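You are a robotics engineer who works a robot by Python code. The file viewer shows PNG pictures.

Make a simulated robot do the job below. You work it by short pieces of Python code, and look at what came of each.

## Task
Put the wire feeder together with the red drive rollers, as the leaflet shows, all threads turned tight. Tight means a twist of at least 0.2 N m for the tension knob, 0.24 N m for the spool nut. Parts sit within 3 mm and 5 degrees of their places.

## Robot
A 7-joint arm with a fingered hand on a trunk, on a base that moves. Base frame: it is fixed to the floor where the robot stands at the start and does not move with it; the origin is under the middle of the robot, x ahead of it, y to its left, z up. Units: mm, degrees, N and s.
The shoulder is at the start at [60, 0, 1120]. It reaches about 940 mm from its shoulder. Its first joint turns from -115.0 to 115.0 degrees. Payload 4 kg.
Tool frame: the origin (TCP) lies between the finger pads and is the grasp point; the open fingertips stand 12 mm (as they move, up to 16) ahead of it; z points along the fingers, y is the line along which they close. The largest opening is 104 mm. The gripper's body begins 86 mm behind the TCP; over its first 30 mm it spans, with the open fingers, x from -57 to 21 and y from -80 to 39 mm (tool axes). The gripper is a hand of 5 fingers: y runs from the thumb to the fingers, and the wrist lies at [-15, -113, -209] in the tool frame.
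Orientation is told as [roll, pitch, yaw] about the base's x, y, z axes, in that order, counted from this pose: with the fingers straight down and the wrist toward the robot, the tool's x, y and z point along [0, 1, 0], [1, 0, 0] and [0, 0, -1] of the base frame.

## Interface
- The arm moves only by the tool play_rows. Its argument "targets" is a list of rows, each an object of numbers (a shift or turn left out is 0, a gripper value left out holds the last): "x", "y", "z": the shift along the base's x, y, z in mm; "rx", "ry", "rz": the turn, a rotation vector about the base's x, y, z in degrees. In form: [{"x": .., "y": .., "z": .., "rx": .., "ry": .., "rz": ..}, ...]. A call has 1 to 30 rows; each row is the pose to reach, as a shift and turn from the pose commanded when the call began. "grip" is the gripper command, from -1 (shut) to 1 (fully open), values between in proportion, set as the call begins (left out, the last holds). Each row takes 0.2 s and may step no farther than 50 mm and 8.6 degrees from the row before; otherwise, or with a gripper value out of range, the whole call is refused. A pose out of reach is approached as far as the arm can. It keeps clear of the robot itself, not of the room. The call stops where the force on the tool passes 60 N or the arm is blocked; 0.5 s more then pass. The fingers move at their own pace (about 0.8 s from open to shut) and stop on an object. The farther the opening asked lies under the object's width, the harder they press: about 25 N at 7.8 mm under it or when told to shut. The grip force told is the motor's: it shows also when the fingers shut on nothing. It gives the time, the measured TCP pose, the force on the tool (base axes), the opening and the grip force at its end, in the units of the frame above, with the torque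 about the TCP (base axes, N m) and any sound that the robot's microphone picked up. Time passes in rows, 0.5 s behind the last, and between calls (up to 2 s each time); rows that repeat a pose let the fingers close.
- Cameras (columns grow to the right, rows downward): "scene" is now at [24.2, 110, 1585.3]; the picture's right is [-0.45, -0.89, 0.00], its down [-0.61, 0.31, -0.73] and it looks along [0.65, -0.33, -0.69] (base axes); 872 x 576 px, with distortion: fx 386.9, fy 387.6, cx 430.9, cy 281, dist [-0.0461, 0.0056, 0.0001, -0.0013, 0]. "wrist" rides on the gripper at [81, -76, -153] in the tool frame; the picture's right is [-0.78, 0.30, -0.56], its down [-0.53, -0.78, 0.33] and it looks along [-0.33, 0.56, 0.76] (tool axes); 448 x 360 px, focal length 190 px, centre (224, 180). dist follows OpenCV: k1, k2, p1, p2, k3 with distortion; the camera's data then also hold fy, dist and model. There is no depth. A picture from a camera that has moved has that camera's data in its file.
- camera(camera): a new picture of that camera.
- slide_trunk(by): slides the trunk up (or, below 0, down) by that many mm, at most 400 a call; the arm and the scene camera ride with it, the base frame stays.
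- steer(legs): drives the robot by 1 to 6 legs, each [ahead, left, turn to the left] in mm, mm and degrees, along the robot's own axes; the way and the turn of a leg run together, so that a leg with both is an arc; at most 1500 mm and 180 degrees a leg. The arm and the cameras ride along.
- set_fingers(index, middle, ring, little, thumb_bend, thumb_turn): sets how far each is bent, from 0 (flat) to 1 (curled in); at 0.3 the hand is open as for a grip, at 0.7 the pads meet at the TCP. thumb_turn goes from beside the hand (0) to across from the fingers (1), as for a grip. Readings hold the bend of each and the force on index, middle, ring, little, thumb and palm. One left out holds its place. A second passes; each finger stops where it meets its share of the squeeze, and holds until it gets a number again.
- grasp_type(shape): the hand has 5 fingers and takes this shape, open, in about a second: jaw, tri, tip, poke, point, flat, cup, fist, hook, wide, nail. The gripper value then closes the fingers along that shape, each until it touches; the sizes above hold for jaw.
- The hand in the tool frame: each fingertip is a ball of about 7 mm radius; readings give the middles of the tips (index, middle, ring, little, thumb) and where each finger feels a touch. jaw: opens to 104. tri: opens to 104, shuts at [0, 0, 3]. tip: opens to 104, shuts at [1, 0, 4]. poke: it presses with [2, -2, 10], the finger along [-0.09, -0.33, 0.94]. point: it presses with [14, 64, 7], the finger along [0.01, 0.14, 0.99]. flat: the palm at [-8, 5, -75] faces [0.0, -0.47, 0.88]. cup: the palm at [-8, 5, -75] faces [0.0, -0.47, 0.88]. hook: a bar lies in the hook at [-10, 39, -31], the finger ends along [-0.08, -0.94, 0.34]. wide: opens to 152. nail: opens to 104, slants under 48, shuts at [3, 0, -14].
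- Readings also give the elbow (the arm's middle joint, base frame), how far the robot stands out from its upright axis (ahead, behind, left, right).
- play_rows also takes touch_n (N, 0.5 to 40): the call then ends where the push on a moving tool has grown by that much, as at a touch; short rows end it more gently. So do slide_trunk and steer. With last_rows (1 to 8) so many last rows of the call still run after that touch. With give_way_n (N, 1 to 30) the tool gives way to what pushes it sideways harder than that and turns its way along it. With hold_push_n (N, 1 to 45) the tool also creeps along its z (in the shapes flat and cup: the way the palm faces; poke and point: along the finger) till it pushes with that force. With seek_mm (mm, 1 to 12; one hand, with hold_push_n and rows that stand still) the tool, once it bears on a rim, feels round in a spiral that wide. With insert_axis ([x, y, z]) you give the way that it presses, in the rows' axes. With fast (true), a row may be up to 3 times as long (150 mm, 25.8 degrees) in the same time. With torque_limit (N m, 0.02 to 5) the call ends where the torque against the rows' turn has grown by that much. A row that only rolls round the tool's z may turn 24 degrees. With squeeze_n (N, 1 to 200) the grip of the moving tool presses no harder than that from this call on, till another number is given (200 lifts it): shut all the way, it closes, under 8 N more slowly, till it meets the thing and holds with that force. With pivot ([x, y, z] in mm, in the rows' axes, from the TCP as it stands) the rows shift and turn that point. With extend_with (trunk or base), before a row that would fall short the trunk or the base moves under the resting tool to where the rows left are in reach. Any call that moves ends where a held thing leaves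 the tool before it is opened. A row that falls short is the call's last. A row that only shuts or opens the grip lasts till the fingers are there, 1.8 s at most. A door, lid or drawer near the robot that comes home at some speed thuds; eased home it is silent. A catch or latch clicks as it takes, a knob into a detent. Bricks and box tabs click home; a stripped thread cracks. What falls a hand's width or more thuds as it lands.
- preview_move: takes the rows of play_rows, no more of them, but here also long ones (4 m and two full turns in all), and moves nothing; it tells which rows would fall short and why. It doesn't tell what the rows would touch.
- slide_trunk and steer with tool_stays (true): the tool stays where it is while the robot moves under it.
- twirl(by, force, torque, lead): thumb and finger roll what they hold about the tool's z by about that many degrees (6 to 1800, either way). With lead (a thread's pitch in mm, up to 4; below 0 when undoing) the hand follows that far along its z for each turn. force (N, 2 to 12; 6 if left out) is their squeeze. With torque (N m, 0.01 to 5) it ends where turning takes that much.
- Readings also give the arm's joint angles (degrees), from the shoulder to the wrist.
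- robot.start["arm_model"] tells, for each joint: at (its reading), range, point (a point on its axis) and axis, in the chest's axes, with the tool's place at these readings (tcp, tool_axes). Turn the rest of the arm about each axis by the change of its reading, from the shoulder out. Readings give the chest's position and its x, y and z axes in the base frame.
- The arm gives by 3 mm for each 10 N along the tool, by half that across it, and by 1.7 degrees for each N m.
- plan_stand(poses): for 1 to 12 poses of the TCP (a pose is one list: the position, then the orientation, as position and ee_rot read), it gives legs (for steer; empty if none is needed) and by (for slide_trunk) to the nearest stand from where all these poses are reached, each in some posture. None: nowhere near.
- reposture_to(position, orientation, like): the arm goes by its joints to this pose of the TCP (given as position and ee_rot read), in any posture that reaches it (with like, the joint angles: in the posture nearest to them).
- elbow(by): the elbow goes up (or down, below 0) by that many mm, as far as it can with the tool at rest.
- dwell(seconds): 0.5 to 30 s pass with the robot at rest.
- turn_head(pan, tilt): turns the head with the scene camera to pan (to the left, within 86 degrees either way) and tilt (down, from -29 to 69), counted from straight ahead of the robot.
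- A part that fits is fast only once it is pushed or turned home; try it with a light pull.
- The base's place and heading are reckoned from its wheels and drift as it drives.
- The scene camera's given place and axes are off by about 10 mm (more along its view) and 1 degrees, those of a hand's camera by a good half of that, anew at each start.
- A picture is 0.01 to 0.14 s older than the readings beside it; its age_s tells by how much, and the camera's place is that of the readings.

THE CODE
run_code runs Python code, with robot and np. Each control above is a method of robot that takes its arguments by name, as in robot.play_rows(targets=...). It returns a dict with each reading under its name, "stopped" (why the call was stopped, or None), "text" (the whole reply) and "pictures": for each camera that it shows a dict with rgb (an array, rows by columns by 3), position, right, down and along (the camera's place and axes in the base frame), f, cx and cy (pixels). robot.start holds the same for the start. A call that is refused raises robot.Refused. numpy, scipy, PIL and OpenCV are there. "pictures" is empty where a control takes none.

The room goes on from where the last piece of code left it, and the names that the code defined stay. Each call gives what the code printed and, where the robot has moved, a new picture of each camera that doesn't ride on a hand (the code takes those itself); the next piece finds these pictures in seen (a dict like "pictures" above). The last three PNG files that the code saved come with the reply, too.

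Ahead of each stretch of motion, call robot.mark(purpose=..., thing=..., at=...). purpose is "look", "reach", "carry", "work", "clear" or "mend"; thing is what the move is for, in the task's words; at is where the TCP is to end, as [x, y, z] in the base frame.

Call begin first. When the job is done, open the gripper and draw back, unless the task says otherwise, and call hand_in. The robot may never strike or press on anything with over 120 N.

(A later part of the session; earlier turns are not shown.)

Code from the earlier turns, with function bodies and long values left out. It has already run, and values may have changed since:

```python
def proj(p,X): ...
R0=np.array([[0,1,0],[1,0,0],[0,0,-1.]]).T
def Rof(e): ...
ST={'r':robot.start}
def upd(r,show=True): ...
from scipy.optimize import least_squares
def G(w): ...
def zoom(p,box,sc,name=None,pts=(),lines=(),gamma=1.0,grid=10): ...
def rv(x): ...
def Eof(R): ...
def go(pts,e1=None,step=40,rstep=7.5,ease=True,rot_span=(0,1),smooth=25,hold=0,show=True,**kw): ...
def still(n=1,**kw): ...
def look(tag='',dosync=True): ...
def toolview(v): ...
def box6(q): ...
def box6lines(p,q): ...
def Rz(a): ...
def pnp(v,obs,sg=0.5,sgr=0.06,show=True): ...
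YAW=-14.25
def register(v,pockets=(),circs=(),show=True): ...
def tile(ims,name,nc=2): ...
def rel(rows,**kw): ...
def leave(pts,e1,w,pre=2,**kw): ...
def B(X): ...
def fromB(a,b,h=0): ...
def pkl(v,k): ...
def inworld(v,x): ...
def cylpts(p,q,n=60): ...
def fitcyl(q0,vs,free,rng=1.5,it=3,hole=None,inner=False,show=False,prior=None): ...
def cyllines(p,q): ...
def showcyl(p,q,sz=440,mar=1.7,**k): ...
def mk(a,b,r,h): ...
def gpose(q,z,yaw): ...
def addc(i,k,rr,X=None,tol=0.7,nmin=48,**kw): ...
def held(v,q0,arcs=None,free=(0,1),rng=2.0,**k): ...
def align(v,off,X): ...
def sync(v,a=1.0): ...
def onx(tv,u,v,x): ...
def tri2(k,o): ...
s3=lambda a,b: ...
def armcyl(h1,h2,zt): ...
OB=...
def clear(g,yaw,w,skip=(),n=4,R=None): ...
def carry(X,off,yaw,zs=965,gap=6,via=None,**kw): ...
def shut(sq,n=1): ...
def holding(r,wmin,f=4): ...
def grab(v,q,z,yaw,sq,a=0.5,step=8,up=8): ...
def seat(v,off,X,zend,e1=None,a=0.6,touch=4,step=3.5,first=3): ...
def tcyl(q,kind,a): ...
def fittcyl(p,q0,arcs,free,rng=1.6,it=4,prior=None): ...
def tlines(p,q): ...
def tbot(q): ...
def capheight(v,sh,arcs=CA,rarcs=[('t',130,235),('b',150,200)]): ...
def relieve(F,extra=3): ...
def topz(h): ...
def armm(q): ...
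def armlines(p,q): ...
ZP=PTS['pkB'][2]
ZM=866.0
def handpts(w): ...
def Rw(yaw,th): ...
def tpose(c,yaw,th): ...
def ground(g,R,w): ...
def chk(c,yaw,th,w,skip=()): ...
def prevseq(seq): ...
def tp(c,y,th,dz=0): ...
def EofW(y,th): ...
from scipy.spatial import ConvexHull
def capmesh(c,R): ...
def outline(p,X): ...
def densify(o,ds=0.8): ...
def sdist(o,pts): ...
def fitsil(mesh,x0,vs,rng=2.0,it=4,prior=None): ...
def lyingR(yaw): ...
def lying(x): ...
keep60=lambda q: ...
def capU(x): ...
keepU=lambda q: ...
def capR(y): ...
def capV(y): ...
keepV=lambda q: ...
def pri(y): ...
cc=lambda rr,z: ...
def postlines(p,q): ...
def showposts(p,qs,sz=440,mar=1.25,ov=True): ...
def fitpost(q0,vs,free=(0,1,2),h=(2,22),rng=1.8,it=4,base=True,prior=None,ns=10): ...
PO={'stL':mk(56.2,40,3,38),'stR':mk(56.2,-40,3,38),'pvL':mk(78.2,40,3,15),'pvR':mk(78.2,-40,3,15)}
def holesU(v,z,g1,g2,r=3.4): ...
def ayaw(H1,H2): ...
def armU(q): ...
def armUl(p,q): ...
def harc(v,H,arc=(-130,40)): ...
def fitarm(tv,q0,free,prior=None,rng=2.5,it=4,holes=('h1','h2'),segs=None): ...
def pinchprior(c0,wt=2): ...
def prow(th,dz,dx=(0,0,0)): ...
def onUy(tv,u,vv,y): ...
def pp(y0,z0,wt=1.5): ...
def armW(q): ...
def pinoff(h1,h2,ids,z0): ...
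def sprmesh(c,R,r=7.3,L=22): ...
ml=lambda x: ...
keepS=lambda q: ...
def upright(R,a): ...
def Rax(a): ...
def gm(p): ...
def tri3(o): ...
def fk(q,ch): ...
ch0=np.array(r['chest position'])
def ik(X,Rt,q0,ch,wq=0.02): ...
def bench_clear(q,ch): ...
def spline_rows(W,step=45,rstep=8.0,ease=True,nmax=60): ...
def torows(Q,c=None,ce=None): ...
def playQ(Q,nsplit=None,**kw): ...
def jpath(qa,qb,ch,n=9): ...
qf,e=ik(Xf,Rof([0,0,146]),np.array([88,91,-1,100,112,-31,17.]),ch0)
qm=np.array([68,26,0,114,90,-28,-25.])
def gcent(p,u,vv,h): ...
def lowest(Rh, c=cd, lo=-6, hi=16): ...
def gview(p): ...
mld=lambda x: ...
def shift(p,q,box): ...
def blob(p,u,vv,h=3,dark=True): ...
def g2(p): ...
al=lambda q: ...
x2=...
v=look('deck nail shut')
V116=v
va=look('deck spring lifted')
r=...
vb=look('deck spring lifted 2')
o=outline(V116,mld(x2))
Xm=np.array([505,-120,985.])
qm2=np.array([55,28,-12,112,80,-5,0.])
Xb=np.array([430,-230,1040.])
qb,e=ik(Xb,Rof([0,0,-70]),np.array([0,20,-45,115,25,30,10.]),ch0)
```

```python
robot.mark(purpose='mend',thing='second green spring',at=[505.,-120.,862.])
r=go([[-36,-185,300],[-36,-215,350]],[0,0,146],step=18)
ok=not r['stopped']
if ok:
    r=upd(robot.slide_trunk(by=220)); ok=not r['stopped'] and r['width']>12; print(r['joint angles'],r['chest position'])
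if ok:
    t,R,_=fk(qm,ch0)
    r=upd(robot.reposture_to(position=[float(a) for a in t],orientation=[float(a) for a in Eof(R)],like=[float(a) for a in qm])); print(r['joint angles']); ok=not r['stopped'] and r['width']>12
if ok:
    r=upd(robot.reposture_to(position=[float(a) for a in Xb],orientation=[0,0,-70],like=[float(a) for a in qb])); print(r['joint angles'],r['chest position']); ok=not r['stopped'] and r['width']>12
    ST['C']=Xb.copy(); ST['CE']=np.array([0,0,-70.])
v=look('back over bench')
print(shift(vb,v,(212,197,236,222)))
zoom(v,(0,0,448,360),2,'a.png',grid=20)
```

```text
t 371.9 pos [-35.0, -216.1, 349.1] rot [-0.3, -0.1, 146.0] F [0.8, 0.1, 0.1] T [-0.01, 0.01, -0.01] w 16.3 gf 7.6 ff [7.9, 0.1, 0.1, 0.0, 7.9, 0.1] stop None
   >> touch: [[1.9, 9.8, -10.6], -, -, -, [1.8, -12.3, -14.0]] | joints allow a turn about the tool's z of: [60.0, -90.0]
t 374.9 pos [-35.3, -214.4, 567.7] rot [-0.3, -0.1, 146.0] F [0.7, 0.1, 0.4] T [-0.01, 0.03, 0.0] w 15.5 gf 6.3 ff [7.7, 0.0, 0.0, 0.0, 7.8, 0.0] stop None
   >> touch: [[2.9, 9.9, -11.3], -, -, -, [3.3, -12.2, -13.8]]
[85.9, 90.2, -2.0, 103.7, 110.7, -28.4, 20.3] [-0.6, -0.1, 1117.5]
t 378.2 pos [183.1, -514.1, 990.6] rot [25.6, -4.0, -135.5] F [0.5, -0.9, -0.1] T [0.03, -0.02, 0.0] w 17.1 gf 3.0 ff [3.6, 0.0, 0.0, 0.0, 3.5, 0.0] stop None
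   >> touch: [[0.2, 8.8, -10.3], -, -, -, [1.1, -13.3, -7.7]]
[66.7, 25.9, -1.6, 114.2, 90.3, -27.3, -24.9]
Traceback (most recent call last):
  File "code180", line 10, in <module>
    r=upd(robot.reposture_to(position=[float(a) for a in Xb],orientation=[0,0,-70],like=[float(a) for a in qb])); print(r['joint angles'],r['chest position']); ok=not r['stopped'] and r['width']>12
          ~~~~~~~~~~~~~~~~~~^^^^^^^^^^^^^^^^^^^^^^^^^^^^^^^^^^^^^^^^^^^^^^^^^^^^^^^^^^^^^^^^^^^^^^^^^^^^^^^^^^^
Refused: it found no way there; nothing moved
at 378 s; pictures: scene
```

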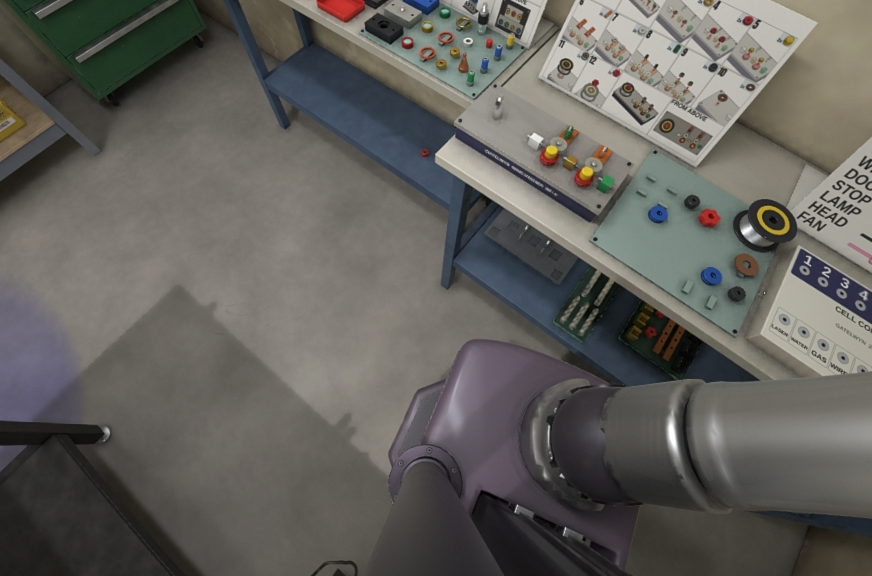

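```python
t,R,_=fk(qm,ch0); ST['C']=t.copy(); ST['CE']=Eof(R)
v=look('mid way')
print(r['fingertips'],shift(vb,v,(205,197,240,228)))
tile([zoom(w,(200,185,250,235),13,gamma=0.6,lines=[np.vstack([o,o[:1]])]) for w in (vb,v)],'a.png',nc=2)
```

```text
view 119 mid way T [ 184.54 -513.52  990.63] E [  25.62   -4.02 -135.48] cmd [ 183.66 -512.73  991.55] [  25.59   -4.01 -135.51] read-cam [-2.88 -1.16 -0.07] tips [[3.1, 13.9, -14.1], [1.6, -17.1, -14.6]]
[[3.1, 13.9, -14.1], [-8.1, -2.5, -55.1], [-24.9, -4.3, -61.6], [-36.1, -7.2, -67.3], [1.6, -17.1, -14.6]] ((array([223.96, 207.17]), 310), (array([222.35, 208.92]), 278))
at 378 s; pictures: a.png
```

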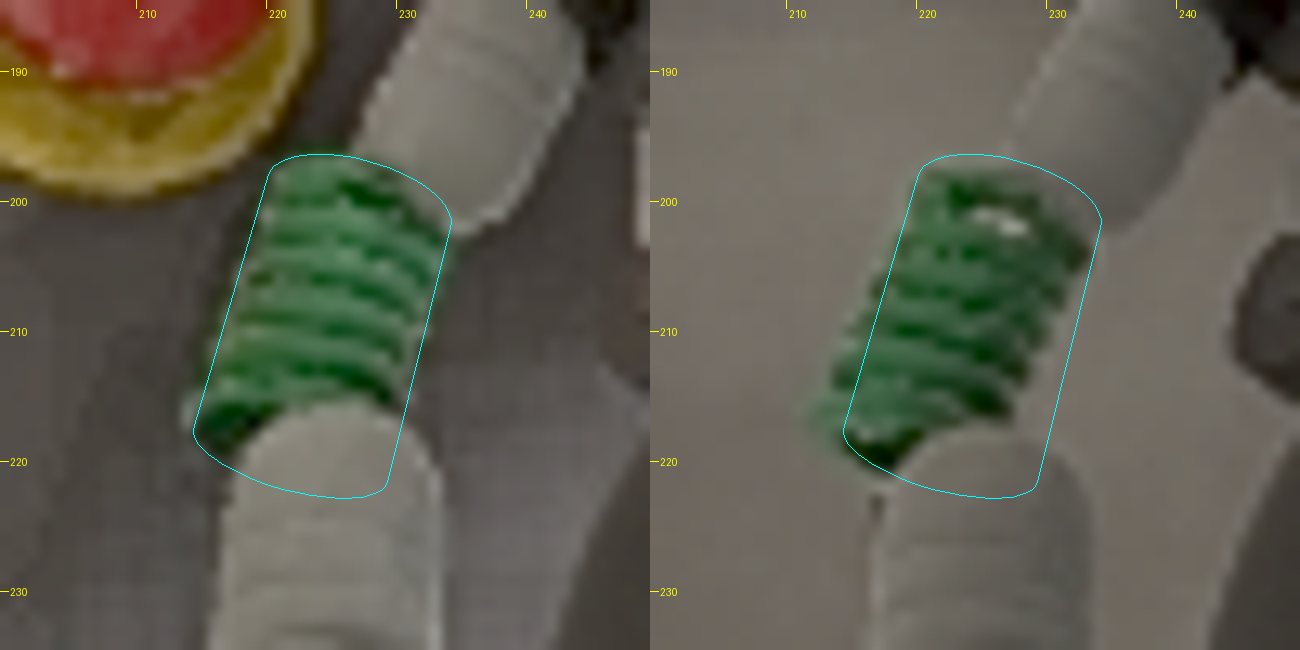

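```python
Xs_=np.array([505,-120,0.])
Wd=[(None,list(ST['CE'])),([290,-440,975],[17,-3,-127]),([410,-290,950],[7,-1,-114]),([480,-160,920],[0,0,-105]),([505,-120,885],[0,0,-104.25])]
Q=spline_rows(Wd,step=22,rstep=4); print(len(Q))
sub=Q[np.unique(np.r_[np.arange(0,len(Q),2),len(Q)-1])]
txt=robot.preview_move(targets=torows(sub))['text']; print(txt)
mind=min(clear(x[:3]+[0,0,14],0,22,R=Rof(x[3:])@R0.T,n=1)[0] for x in Q if clear(x[:3]+[0,0,14],0,22,R=Rof(x[3:])@R0.T,n=1)); print(mind)
if txt.startswith('every') and len(Q)<=30:
    r=playQ(Q); print(r['joint angles'],r['chest position'])
    v=look('spring over mat'); V120=v
    register(v,circs=[('blue1',17.6),('k1h',3.3),('k2h',3.3)])
    tile([zoom(v,(0,0,448,360),1.6,grid=20),zoom(v,(200,185,250,235),11.5,gamma=0.6,lines=[np.vstack([o,o[:1]])])],'a.png')
```

```text
26
every row is in reach
fingertips at the last pose, as now bent (base frame): [[504.0, -134.0, 899.0], [498.0, -115.0, 940.0], [482.0, -109.0, 947.0], [472.0, -104.0, 953.0], [511.0, -103.0, 900.0]]
(36.4, 'blue1', 'thumb')
t 384.5 pos [505.4, -120.0, 883.5] rot [0.0, 0.3, -104.5] F [0.7, -0.2, -0.4] T [0.0, 0.0, 0.0] w 16.7 gf 3.3 ff [3.4, 0.1, 0.0, 0.0, 3.4, 0.1] stop None
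   >> touch: [[1.5, 9.6, -9.3], -, -, -, [0.8, -12.3, -8.1]] | joints allow a turn about the tool's z of: [250.0, -310.0]
[20.6, 47.4, 26.3, 98.4, 118.7, -68.1, -35.3] [3.1, -0.1, 1119.8]
view 120 spring over mat T [ 504.9  -119.49  882.5 ] E [   0.01    0.22 -104.54] cmd [ 505. -120.  885.] [   0.      0.   -104.25] read-cam [ 1.01 -1.02  2.  ] tips [[3.6, 15.2, -14.1], [3.3, -18.6, -14.6]]
  using ['blue1', 'k1h', 'k2h']
  pnp T [ 504.7  -120.68  882.08] E [   0.03    0.11 -104.52] T-cmd [-0.3  -0.68 -2.92] res [0.3, -0.4, -0.1, 0.0, -0.2, -0.2]
at 384 s; pictures: scene, a.png
```

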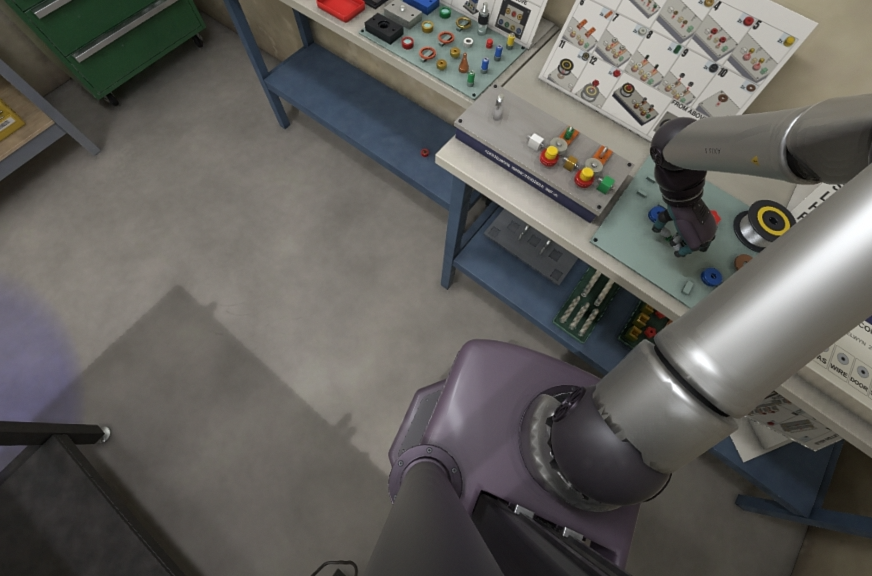

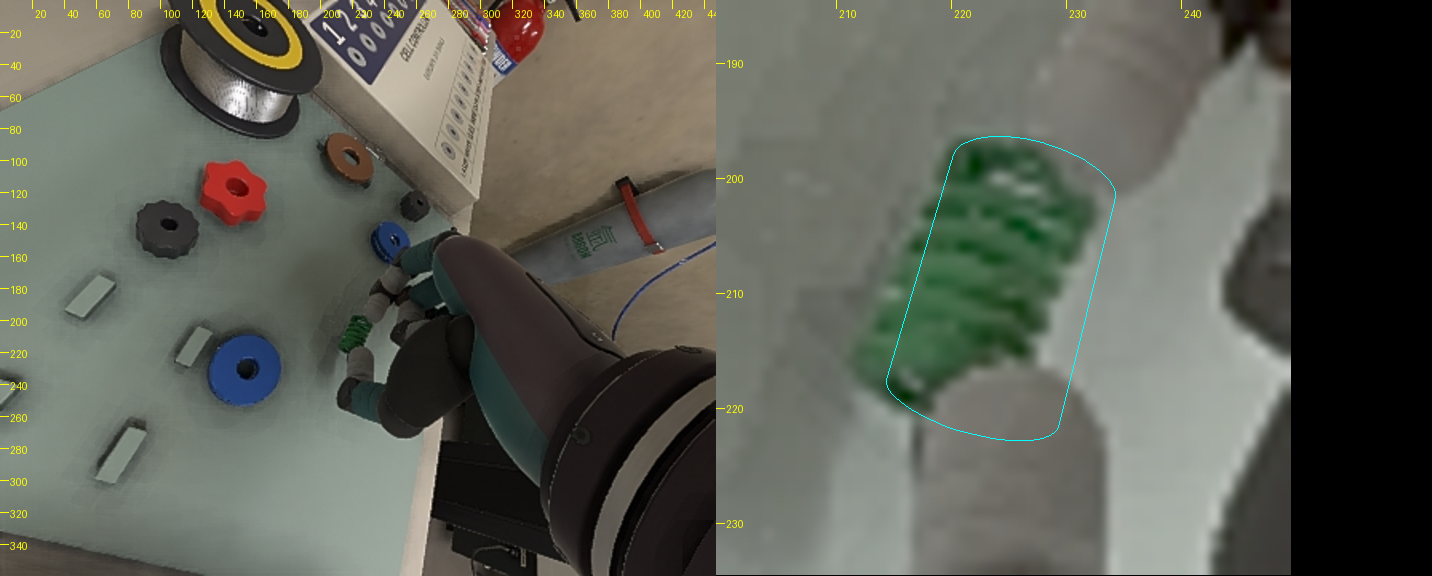

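```python
sync(v,0.7)
r=go([[505,-120,876],[505,-120,868.5]],[0,0,-104.25],step=2.5,ease=False,touch_n=1.5,smooth=1)
r=still(3,grip=G(33))
v=look('spring laid'); V121=v
register(v,circs=[('blue1',17.6),('k1h',3.3),('k2h',3.3)])
c0=inworld(v,[-0.5,3,0]); 
xs,e=fitsil(mld,[c0[0],c0[1],-194,873.5,7.5,22],[(g2(v),al)],rng=3,prior=lambda y:[5*(y[3]-873.5),1*(y[4]-7.5),2*(y[5]-22)]); print(xs,e)
zoom(v,(195,180,255,240),12,'a.png',gamma=0.7,lines=[np.vstack([outline(v,mld(xs))]*2)])
```

```text
t 386.1 pos [503.7, -121.5, 870.1] rot [0.0, -0.1, -104.2] F [-1.3, 0.3, 0.0] T [0.03, 0.01, -0.01] w 16.7 gf 3.0 ff [3.3, 0.0, 0.0, 0.1, 3.4, 0.0] stop None
   >> touch: [[2.2, 10.0, -10.2], -, -, -, [1.4, -11.9, -8.3]] | joints allow a turn about the tool's z of: [250.0, -310.0]
t 387.4 pos [503.7, -121.4, 870.1] rot [0.0, -0.1, -104.2] F [0.8, -0.7, -0.6] T [0.0, 0.02, 0.0] w 33.0 gf 0.2 ff [0.1, 0.0, 0.1, 0.1, 0.1, 0.1] stop None
   >> mean force: [0.14, -0.09, 0.05] | joints allow a turn about the tool's z of: [250.0, -310.0]
view 121 spring laid T [ 503.91 -121.28  869.7 ] E [   0.02   -0.17 -104.14] cmd [ 505.  -120.   868.5] [   0.      0.   -104.25] read-cam [-0.41 -0.23  0.79] tips [[1.6, 23.7, -13.4], [1.3, -24.9, -14.8]]
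  using ['blue1', 'k1h', 'k2h']
  pnp T [ 504.12 -121.4   869.53] E [   0.03   -0.22 -104.11] T-cmd [-0.88 -1.4   1.03] res [0.2, -0.1, -0.2, -0.0, 0.0, 0.3]
[ 510.45 -121.02 -195.5   873.5     5.86   19.02] 0.27
at 387 s; pictures: scene, a.png
```

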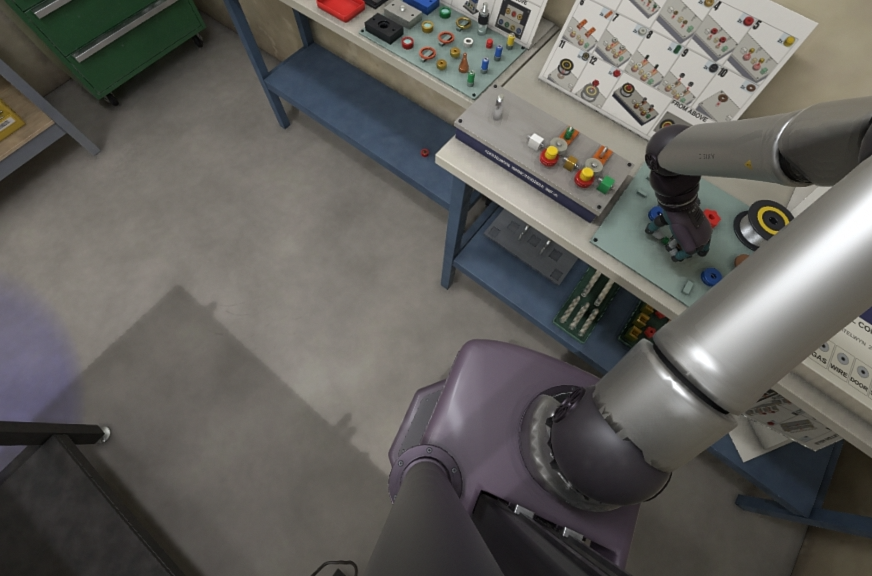

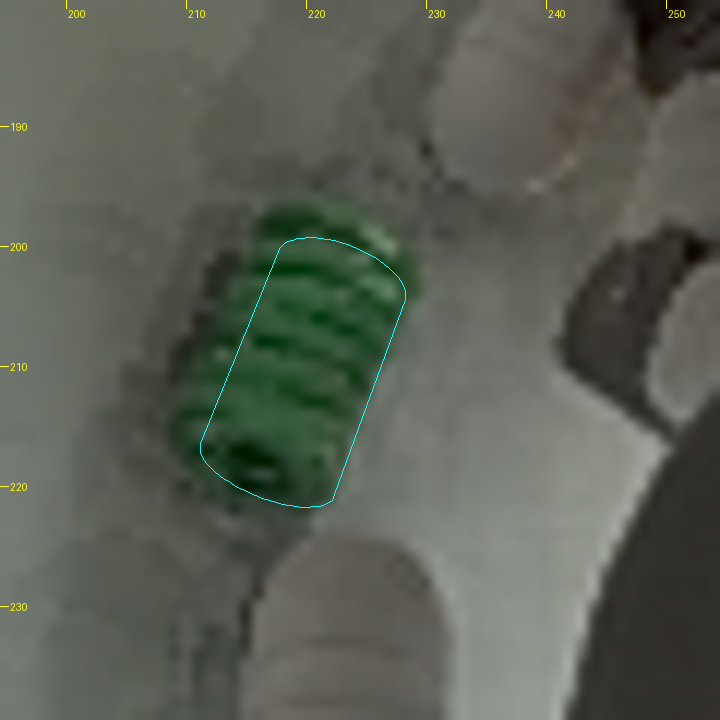

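```python
def gmask(p,lo=0.16,hi=0.34):
    a=p['rgb'].astype(float); g=(a[...,1]-(a[...,0]+a[...,2])/2)/(a.sum(2)/3+8); return np.clip((g-lo)/(hi-lo),0,1)
def fitmask(mesh,x0,vs,prior=None,pad=5):
    """vs: list of (view, keep(uv)) ; region fit of the convex silhouette to the green mask"""
    D=[]
    for p,keep in vs:
        o=outline(p,mesh(x0)); lo=np.floor(o.min(0)-pad).astype(int); hi=np.ceil(o.max(0)+pad).astype(int)
        uu,vv=np.meshgrid(np.arange(lo[0],hi[0]+1),np.arange(lo[1],hi[1]+1)); uv=np.stack([uu.ravel(),vv.ravel()],1).astype(float); k=keep(uv); uv=uv[k]
        D.append((p,uv,gmask(p)[uv[:,1].astype(int),uv[:,0].astype(int)]))
    def res(x):
        o=[]
        for p,uv,m in D:
            h=ConvexHull(proj(p,mesh(x))); d=(uv@h.equations[:,:2].T+h.equations[:,2]).max(1); o.append(1/(1+np.exp(np.clip(d/0.45,-30,30)))-m)
        if prior: o.append(np.atleast_1d(prior(x)))
        return np.concatenate(o)
    s=least_squares(res,np.array(x0,float),diff_step=None); return s.x,round(float(np.sqrt(np.mean(s.fun**2))),3)
xs,e=fitmask(mld,[511.5,-123,-195.5,873.5,7.5,22],[(v,al)],prior=lambda y:[5*(y[3]-873.5),1*(y[4]-7.5),1*(y[5]-22)]); print(xs,e)
tile([zoom(v,(195,180,255,240),9,gamma=0.7,lines=[np.vstack([outline(v,mld(xs))]*2)]),zoom(np.repeat((gmask(v)*255).astype(np.uint8)[...,None],3,2),(195,180,255,240),9,lines=[np.vstack([outline(v,mld(xs))]*2)])],'a.png')
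yq=xs[2]+180
cs=np.array([xs[0],xs[1],873.5]); gq=cs+Rz(yq)@np.array([0,5.5,0])-Rz(yq)@np.array([-1,2.8,0]); gq[2]=860.3
Rt=Rw(YAW,-77.5); pin=np.array([-1,2.8,9.2]); gt=fromB(56.2,-40,46)-Rt@pin
seq=[(ST['C']+[0,0,25],Rz(-104)),(gq+[0,0,38],Rz(-60)),(gq+[0,0,30],Rz(yq)),(gq,Rz(yq)),(gq+[0,0,70],Rz(yq)),(gq+[40,70,130],Rw(YAW,-40)),(gt+[0,0,25],Rt),(gt,Rt)]
print(gq,gt,prevseq(seq))
qn=np.array(ST['r']['joint angles']); ch0=np.array(ST['r']['chest position']); q=qn.copy()
for X,R in seq:
    q,e=ik(X,R@R0,q,ch0,0.05); print(np.round(q),round(e,1),np.round(fk(q,ch0)[2][[3,5]]).tolist())
```

```text
[ 511.86 -122.21 -198.79  873.5     7.43   21.57] 0.085
[ 513.67 -119.98  860.3 ] [616.17  72.77 950.97] every row is in reach
fingertips at the last pose, as now bent (base frame): [[637.0, 55.0, 958.0], [600.0, 27.0, 956.0], [595.0, 17.0, 941.0], [593.0, 8.0, 931.0], [589.0, 66.0, 958.0]]
[ 21.  46.  27.  99. 119. -69. -36.] 0.0 [[299.0, -89.0, 1362.0], [518.0, -6.0, 1103.0]]
[ 27.  38.  27. 114.  92. -45. -54.] 0.0 [[256.0, -99.0, 1394.0], [444.0, -29.0, 1108.0]]
[ 45.  39.  34. 119.  56. -21. -65.] 0.1 [[218.0, -155.0, 1392.0], [402.0, -97.0, 1100.0]]
[ 47.  46.  36. 119.  48. -26. -61.] 0.0 [[234.0, -181.0, 1365.0], [401.0, -98.0, 1070.0]]
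[ 43.  31.  31. 119.  72. -15. -78.] 0.2 [[194.0, -121.0, 1421.0], [401.0, -98.0, 1139.0]]
[ 58.  37.  40. 114.  78.  19. -74.] 0.0 [[173.0, -178.0, 1400.0], [408.0, -163.0, 1141.0]]
[ 50.  65.  44. 106. 108.  38. -97.] 0.1 [[268.0, -243.0, 1266.0], [455.0, -101.0, 1007.0]]
[ 49.  69.  43. 105. 107.  39. -99.] 0.0 [[278.0, -246.0, 1246.0], [455.0, -100.0, 982.0]]
at 387 s; pictures: scene, a.png
```

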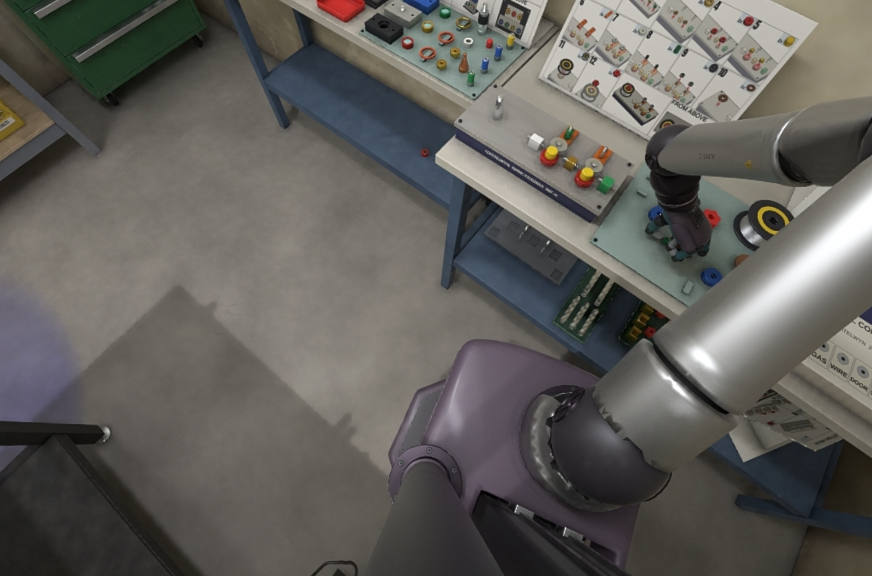

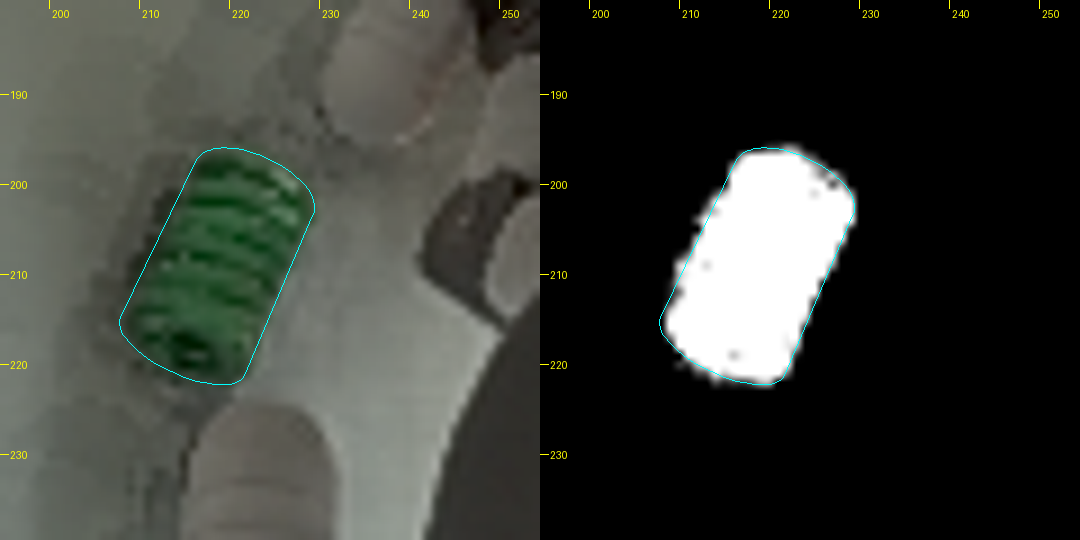

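```python
gq=cs+Rz(yq)@np.array([0,4.5,0])-Rz(yq)@np.array([-0.5,2.8,0]); gq[2]=863.5
robot.mark(purpose='reach',thing='second green spring',at=[float(a) for a in gq])
c=ST['C']
Q=spline_rows([(None,list(ST['CE'])),(c+[0,0,17],[0,0,-103]),((c+gq)/2*[1,1,0]+[0,0,896],[0,0,-62]),([gq[0],gq[1],888],[0,0,yq-4]),([gq[0],gq[1],880],[0,0,yq])],step=9,rstep=7.5); print(len(Q),Q[:,2].round(0))
r=playQ(Q,grip=G(27)); print(r['joint angles'],r['fingertips'])
v=look('over lying spring'); V122=v
register(v,circs=[('blue1',17.6),('k1h',3.3),('k2h',3.3)])
x2,e=fitmask(mld,xs,[(v,lambda q:q[:,1]<216)],prior=lambda y:[5*(y[3]-873.5),2*(y[4]-7.45),2*(y[5]-21.7)]); print(x2,e)
zoom(v,(185,175,265,245),10,'a.png',gamma=0.7,lines=[np.vstack([outline(v,mld(x2))]*2)])
```

```text
20 [870. 874. 880. 886. 891. 893. 895. 896. 896. 896. 896. 897. 897. 897. 897. 894. 890. 885. 881. 880.]
t 391.9 pos [513.9, -121.5, 882.9] rot [0.2, -0.2, -18.6] F [0.6, -0.1, -0.3] T [0.02, 0.01, -0.02] w 26.0 gf 0.0 ff [0.0, 0.0, 0.1, 0.1, 0.1, 0.1] stop None
   >> joints allow a turn about the tool's z of: [340.0, -220.0]
[41.2, 38.8, 29.1, 119.3, 48.9, -19.4, -57.3] [[1.5, 19.7, -13.0], [-9.1, -4.1, -46.9], [-25.9, -7.2, -54.8], [-35.9, -8.1, -61.8], [1.8, -20.7, -14.7]]
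view 122 over lying spring T [ 512.92 -121.19  882.34] E [  0.22  -0.21 -18.64] cmd [ 512.88 -120.76  880.  ] [  0.     0.   -18.79] read-cam [ 1.96 -0.63  1.13] tips [[1.5, 19.7, -13.0], [1.8, -20.7, -14.7]]
  using ['mFL', 'mBL', 'blue1', 'k1h']
  pnp T [ 512.44 -120.94  881.92] E [  0.23  -0.23 -18.67] T-cmd [-0.44 -0.18  1.92] res [0.0, -0.0, -0.0, -0.1, -0.0, -0.1, 0.0, 0.2]
[ 511.07 -122.15 -197.53  873.5     7.42   21.69] 0.077
at 392 s; pictures: scene, a.png
```

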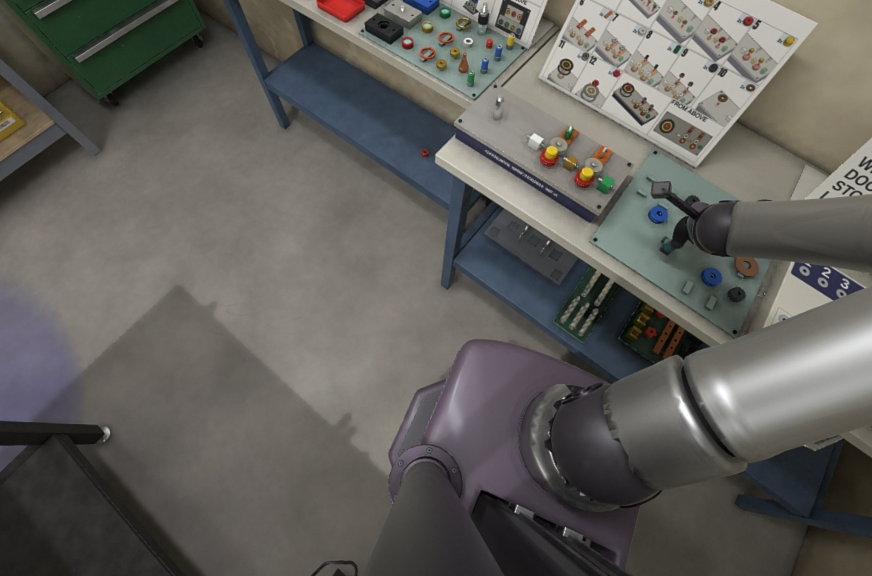

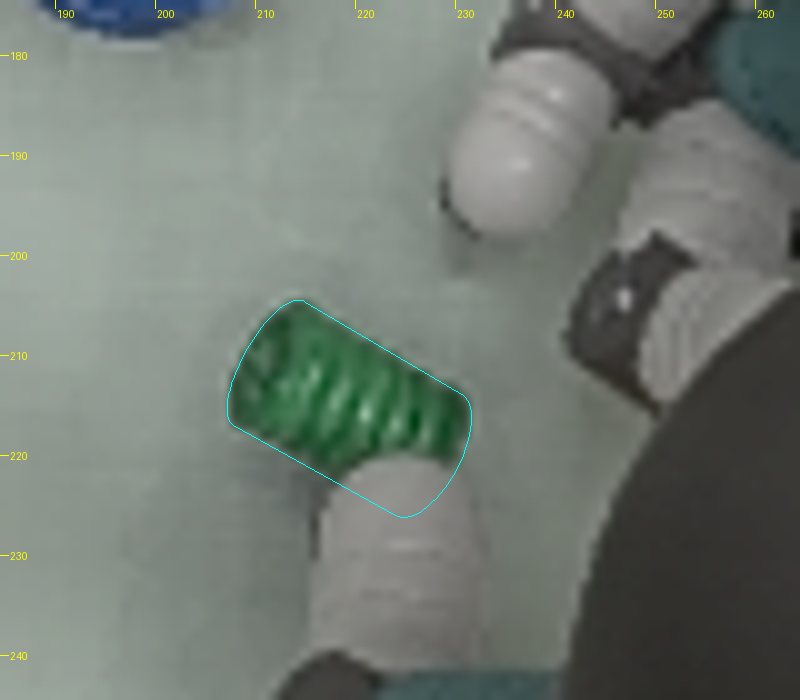

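```python
yq=-18; cs=np.array([511.3,-122.2,873.5])
gq=cs+Rz(yq)@np.array([0,4.5,0])-Rz(yq)@np.array([-0.5,2.6,0]); gq[2]=863.2
sync(v,0.6)
r=go([gq+[0,0,9],gq],[0,0,yq],step=5,touch_n=2.5)
v=look('at lying spring'); V123=v
register(v,circs=[('blue1',17.6),('k1h',3.3),('k2h',3.3)])
tv=toolview(v); tips=[inworld(v,t) for t in tv['tipsU'][[0,4]]]; print(tips, (v['R']@R0.T).T@(cs-v['T']))
zoom(v,(195,175,265,245),10,'a.png',gamma=0.7,lines=[np.vstack([outline(v,mld(x2))]*2)],pts=proj(v,tips))
```

```text
t 393.4 pos [513.3, -120.4, 863.6] rot [-0.2, 0.5, -17.7] F [0.0, 0.9, 0.8] T [0.02, 0.0, 0.0] w 26.0 gf 0.1 ff [0.1, 0.0, 0.0, 0.0, 0.0, 0.0] stop None
   >> joints allow a turn about the tool's z of: [340.0, -220.0]
view 123 at lying spring T [ 512.83 -120.03  863.05] E [ -0.17   0.4  -17.68] cmd [ 512.36 -120.55  863.2 ] [  0.   0. -18.] read-cam [ 0.94 -0.74  1.09] tips [[1.5, 19.7, -13.0], [1.8, -20.7, -14.7]]
  using ['mFL', 'blue1', 'k1h', 'k2h']
  pnp T [ 512.32 -120.86  862.98] E [ -0.2    0.31 -17.71] T-cmd [-0.04 -0.31 -0.22] res [0.1, 0.0, 0.0, -0.2, -0.1, 0.1, 0.2, 0.6]
[array([ 531.63, -125.4 ,  875.87]), array([ 493.24, -112.82,  877.79])] [-0.62 -1.63 10.51]
at 393 s; pictures: scene, a.png
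```

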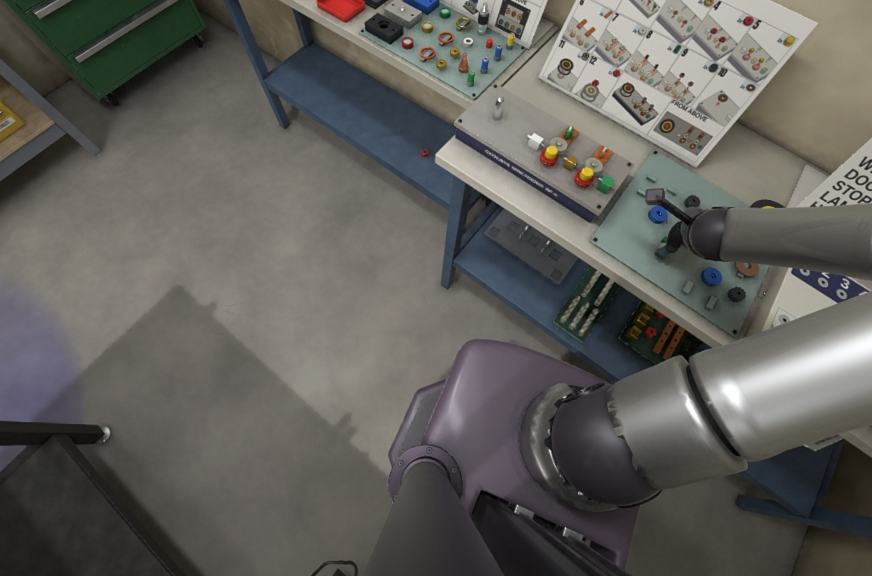

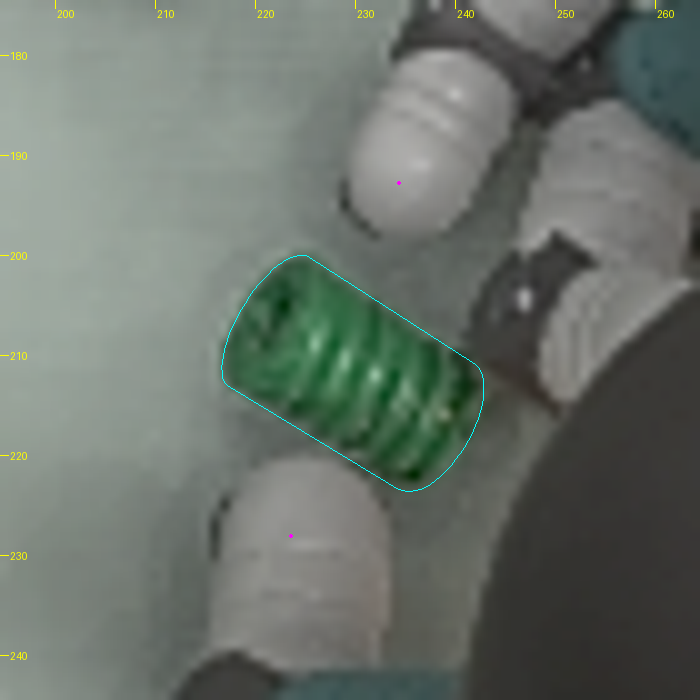

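```python
r=shut(7,n=3); print(holding(r,5,2.5), r['fingertips'])
va=look('cradled'); 
if holding(r,5,2.5):
    robot.mark(purpose='carry',thing='second green spring',at=[float(a) for a in gt])
    r=rel([[0,0,3],[0,0,9],[0,0,15]])
vb=look('cradled lifted')
print(shift(va,vb,(212,197,246,228)))
o=outline(v,mld(x2))
tile([zoom(w,(205,185,255,235),11,gamma=0.7,lines=[np.vstack([o,o[:1]])]) for w in (va,vb)],'a.png',nc=2)
```

```text
t 395.3 pos [513.6, -120.5, 864.1] rot [-0.2, 0.5, -17.7] F [0.4, -0.8, 2.9] T [0.01, 0.01, 0.01] w 9.3 gf 7.3 ff [7.4, 0.1, 0.1, 0.1, 8.0, 0.0] stop None
   >> mean force: [-0.24, 0.19, 0.77] | touch: [[0.7, 6.0, -8.9], -, -, -, [0.8, -9.6, -9.2]] | joints allow a turn about the tool's z of: [340.0, -220.0]
True [[3.6, 10.4, -12.7], [-8.4, -3.4, -54.6], [-25.4, -7.8, -63.1], [-36.3, -7.2, -68.1], [2.4, -13.6, -14.4]]
view 124 cradled T [ 513.39 -120.36  863.77] E [ -0.2    0.41 -17.69] cmd [ 512.36 -120.55  863.2 ] [  0.   0. -18.] read-cam [ 0.41 -0.27  0.66] tips [[3.6, 10.4, -12.7], [2.4, -13.6, -14.4]]
t 396.4 pos [512.8, -119.8, 880.1] rot [-0.2, 0.5, -17.7] F [-0.1, -0.1, -0.1] T [-0.03, -0.03, 0.01] w 8.6 gf 6.9 ff [6.7, 0.1, 0.0, 0.0, 6.7, 0.0] stop None
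   >> touch: [[0.3, 5.6, -8.8], -, -, -, [1.4, -9.6, -10.3]] | joints allow a turn about the tool's z of: [340.0, -220.0]
view 125 cradled lifted T [ 513.1  -120.46  879.46] E [ -0.19   0.41 -17.69] cmd [ 512.36 -120.55  878.2 ] [  0.   0. -18.] read-cam [-0.59  1.31  1.27] tips [[3.6, 10.4, -12.7], [2.4, -13.6, -14.4]]
((array([229.59, 210.74]), 275), (array([229.13, 210.76]), 263))
at 396 s; pictures: scene, a.png
```

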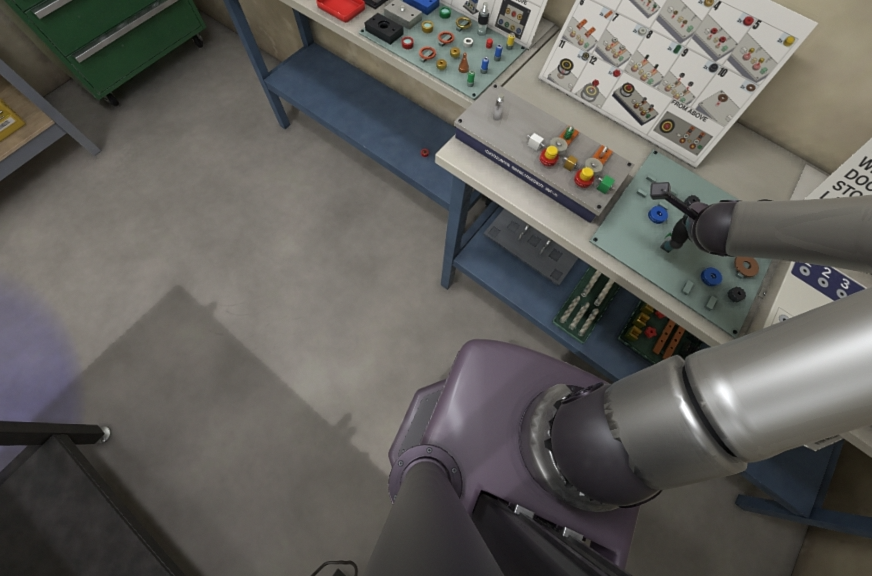

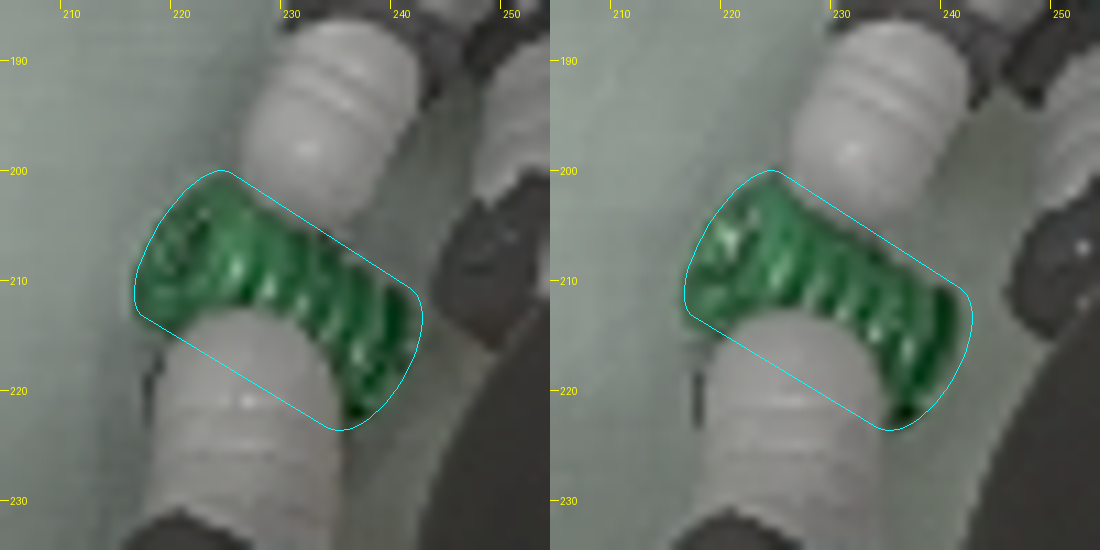

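```python
def axU(yaw,pit): return Rz(yaw)@rv([pit,0,0])@np.array([0,1.,0])
mU=lambda x: sprmesh(x[:3],Rax(axU(x[3],x[4])),r=7.45,L=21.8)
def keepT(uv): return np.hypot(uv[:,0]-226.5,uv[:,1]-222)>10.5
def fitU(w,x0,z0=9.0,pw=0.3):
    tv=toolview(w); return fitmask(mU,x0,[(tv,lambda q:keepT(q)&(q[:,1]<224)&~((q[:,1]>220)&(q[:,0]<236)))],prior=lambda y:[2*(y[2]-z0),pw*y[4]])
xa,e=fitU(va,[-1,-1.5,9.8,0,0],9.8); print(xa,e)
xu,e=fitU(vb,xa); print(xu,e)
def nailpts(w):
    a=w/2+5
    ch=[[((a,3,13),7),((a+15.6,3,22.8),8),((a+24,4,43),9),((36,8,75),12)],[((-a-2,2.4,14.4),8),((-a-21,1,26),10),((-39,0,50),13),((-20,0,83),20)],
        [((-4,-9,47),7),((7,-9,27),8),((35,-9,31),9),((33,-9,75),11)],[((5,-25,33),8),((33,-25,41),9)],[((2,-37,42),8),((28,-42,50),9),((25,-45,72),11)]]
    out=[]
    for nm,c in zip(['index','thumb','middle','ring','little'],ch):
        for (p0,r0),(p1,r1) in zip(c[:-1],c[1:]):
            for t in np.linspace(0,1,6): out.append((nm,np.array(p0)*(1-t)+np.array(p1)*t,r0*(1-t)+r1*t))
    return out+[('cam',np.array([-76,81,153.]),26),('palm',np.array([5,-5,95.]),30),('palm',np.array([5,-32,90.]),27),('palm',np.array([20,-45,70.]),14),('wrist',np.array([-55,-15,130.]),42),('wrist',np.array([-113,-15,209.]),50)]
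def clearN(g,R,w,skip=(),n=4):
    res={}
    for nm,p,r in nailpts(w):
        X=np.array(g)+R@p; b=B(X)
        d=np.linalg.norm([max(0,-54-b[0],b[0]-94),max(0,-104-b[1],b[1]-250),max(0,b[2])])-r
        if d<res.get('plate',(99,))[0]: res['plate']=(round(float(d),1),nm)
        if b[0]+r>-113:
            d=X[2]-r-ZM
            if d<res.get('bench',(99,))[0]: res['bench']=(round(float(d),1),nm)
        for k,cs_ in OB.items():
            if k in skip or k=='plate': continue
            for (x,y,rr,zt) in cs_:
                d=np.hypot(max(0,np.hypot(X[0]-x,X[1]-y)-rr),max(0,X[2]-zt))-r
                if d<res.get(k,(99,))[0]: res[k]=(round(float(d),1),nm)
    return sorted([(v_[0],k,v_[1]) for k,v_ in res.items()])[:n]
aU=axU(xu[3],xu[4]); bU=xu[:3]-10.9*aU; print(bU)
for psi in (0,15,30):
    for th_ in (-74,-77.5,-81):
        Rt=Rw(YAW+psi,th_); g=fromB(56.2,-40,30)-Rt@bU; print(psi,th_,clearN(g,Rt,26,skip=('stR',)))
```

```text
[-1.31 -1.81  9.78 -0.4   0.2 ] 0.087
[-1.12 -1.98  8.94 -0.34 -0.18] 0.094
[ -1.18 -12.88   8.97]
0 -74 [(2.3, 'plate', 'palm'), (13.4, 'armR', 'ring'), (18.0, 'greyR', 'thumb'), (19.2, 'gG', 'thumb')]
0 -77.5 [(-1.9, 'plate', 'palm'), (11.9, 'armR', 'ring'), (17.2, 'greyR', 'thumb'), (17.3, 'gG', 'thumb')]
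0 -81 [(-6.1, 'plate', 'palm'), (10.4, 'armR', 'ring'), (15.1, 'gG', 'thumb'), (16.4, 'greyR', 'thumb')]
15 -74 [(1.9, 'plate', 'palm'), (11.9, 'armR', 'ring'), (15.4, 'pvR', 'ring'), (18.2, 'greyR', 'thumb')]
15 -77.5 [(-2.1, 'plate', 'palm'), (10.4, 'armR', 'ring'), (14.3, 'pvR', 'ring'), (17.7, 'greyR', 'thumb')]
15 -81 [(-6.2, 'plate', 'palm'), (8.8, 'armR', 'ring'), (13.3, 'pvR', 'ring'), (17.2, 'greyR', 'thumb')]
30 -74 [(5.8, 'plate', 'little'), (10.0, 'armR', 'ring'), (10.4, 'pvR', 'ring'), (19.1, 'greyR', 'thumb')]
30 -77.5 [(3.1, 'plate', 'little'), (8.3, 'armR', 'ring'), (9.3, 'pvR', 'ring'), (19.2, 'greyR', 'thumb')]
30 -81 [(-1.1, 'plate', 'palm'), (6.6, 'armR', 'ring'), (8.2, 'pvR', 'ring'), (19.2, 'greyR', 'thumb')]
at 396 s; pictures: none, as the robot has not moved
```

```python
psi=35; th_=-79; Rt=Rw(YAW+psi,th_); et=Eof(Rt@R0)
Xst=fromB(55.9,-39.9,38)
print(clearN(Xst-[0,0,8]-Rt@bU,Rt,26,skip=('stR',)),et)
gh=Xst+[0,0,6]-Rt@bU; c=ST['C']
Wd=[(None,list(ST['CE'])),(c+[3,4,45],[5,0,-16]),([545,-55,975],[32,0,-2]),([595,25,992],[62,0,14]),(gh+[-2,-4,14],[77,0,20]),(gh,list(et))]
Q=spline_rows(Wd,step=16,rstep=4.6); print(len(Q))
print(min(clearN(x[:3],Rof(x[3:])@R0.T,15,n=1)[0] for x in Q[2:]))
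txt=robot.preview_move(targets=torows(Q[:30]))['text']; print(txt)
```

```text
[(2.1, 'plate', 'little'), (7.0, 'pvR', 'ring'), (7.1, 'armR', 'little'), (19.7, 'greyR', 'thumb')] [79.    0.   20.75]
26
(12.4, 'stR', 'middle')
every row is in reach
fingertips at the last pose, as now bent (base frame): [[625.0, 69.0, 971.0], [630.0, 20.0, 968.0], [630.0, 11.0, 953.0], [632.0, 4.0, 943.0], [602.0, 58.0, 971.0]]
at 396 s; pictures: scene
```

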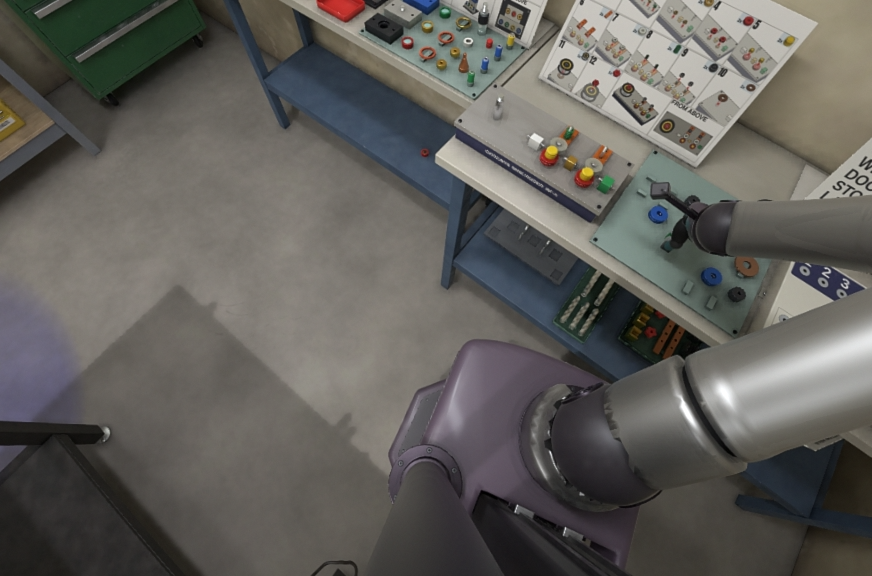

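```python
r=playQ(Q); print(r['joint angles'],r['elbow'])
v=look('spr2 over stud'); V126=v
register(v,circs=[('blue1',17.6),('k1h',3.3)])
xv,e=fitU(v,xu); print(xv,e)
print('bottom',B(inworld(v,xv[:3]-10.9*axU(xv[3],xv[4]))))
tv=toolview(v); o=outline(tv,mU(xv))
tile([zoom(v,(0,0,448,360),1.6,grid=20),zoom(v,(195,170,295,250),7.2,gamma=0.7,lines=[np.vstack([o,o[:1]])]+postlines(v,[*PO['stR'][:4],ZP+8])+postlines(v,[*PO['pvR'][:4],ZP+8]))],'a.png')
```

```text
t 402.1 pos [611.9, 76.4, 963.9] rot [78.6, -0.1, 20.9] F [-1.3, 0.6, -0.6] T [-0.02, 0.02, 0.01] w 8.3 gf 6.5 ff [6.5, 0.0, 0.1, 0.0, 6.8, 0.0] stop None
   >> touch: [[-0.8, 6.0, -8.0], -, -, -, [-0.2, -9.9, -7.4]] | joints allow a turn about the tool's z of: [120.0, -80.0]
[40.3, 73.6, 39.3, 74.9, 50.0, 61.8, -47.8] [317.0, -216.2, 1218.2]
view 126 spr2 over stud T [611.43  76.31 964.59] E [78.63 -0.03 20.82] cmd [609.99  76.02 964.62] [79.    0.   20.75] read-cam [ 0.95  0.18 -1.38] tips [[3.2, 9.4, -12.7], [2.4, -15.0, -14.1]]
  using []
  pnp T [611.15  76.22 965.06] E [78.65  0.02 20.76] T-cmd [1.16 0.2  0.43] res []
[-2.85  0.62  8.93 -7.49 -1.53] 0.296
bottom [ 54.31 -41.02  47.2 ]
at 402 s; pictures: scene, a.png
```

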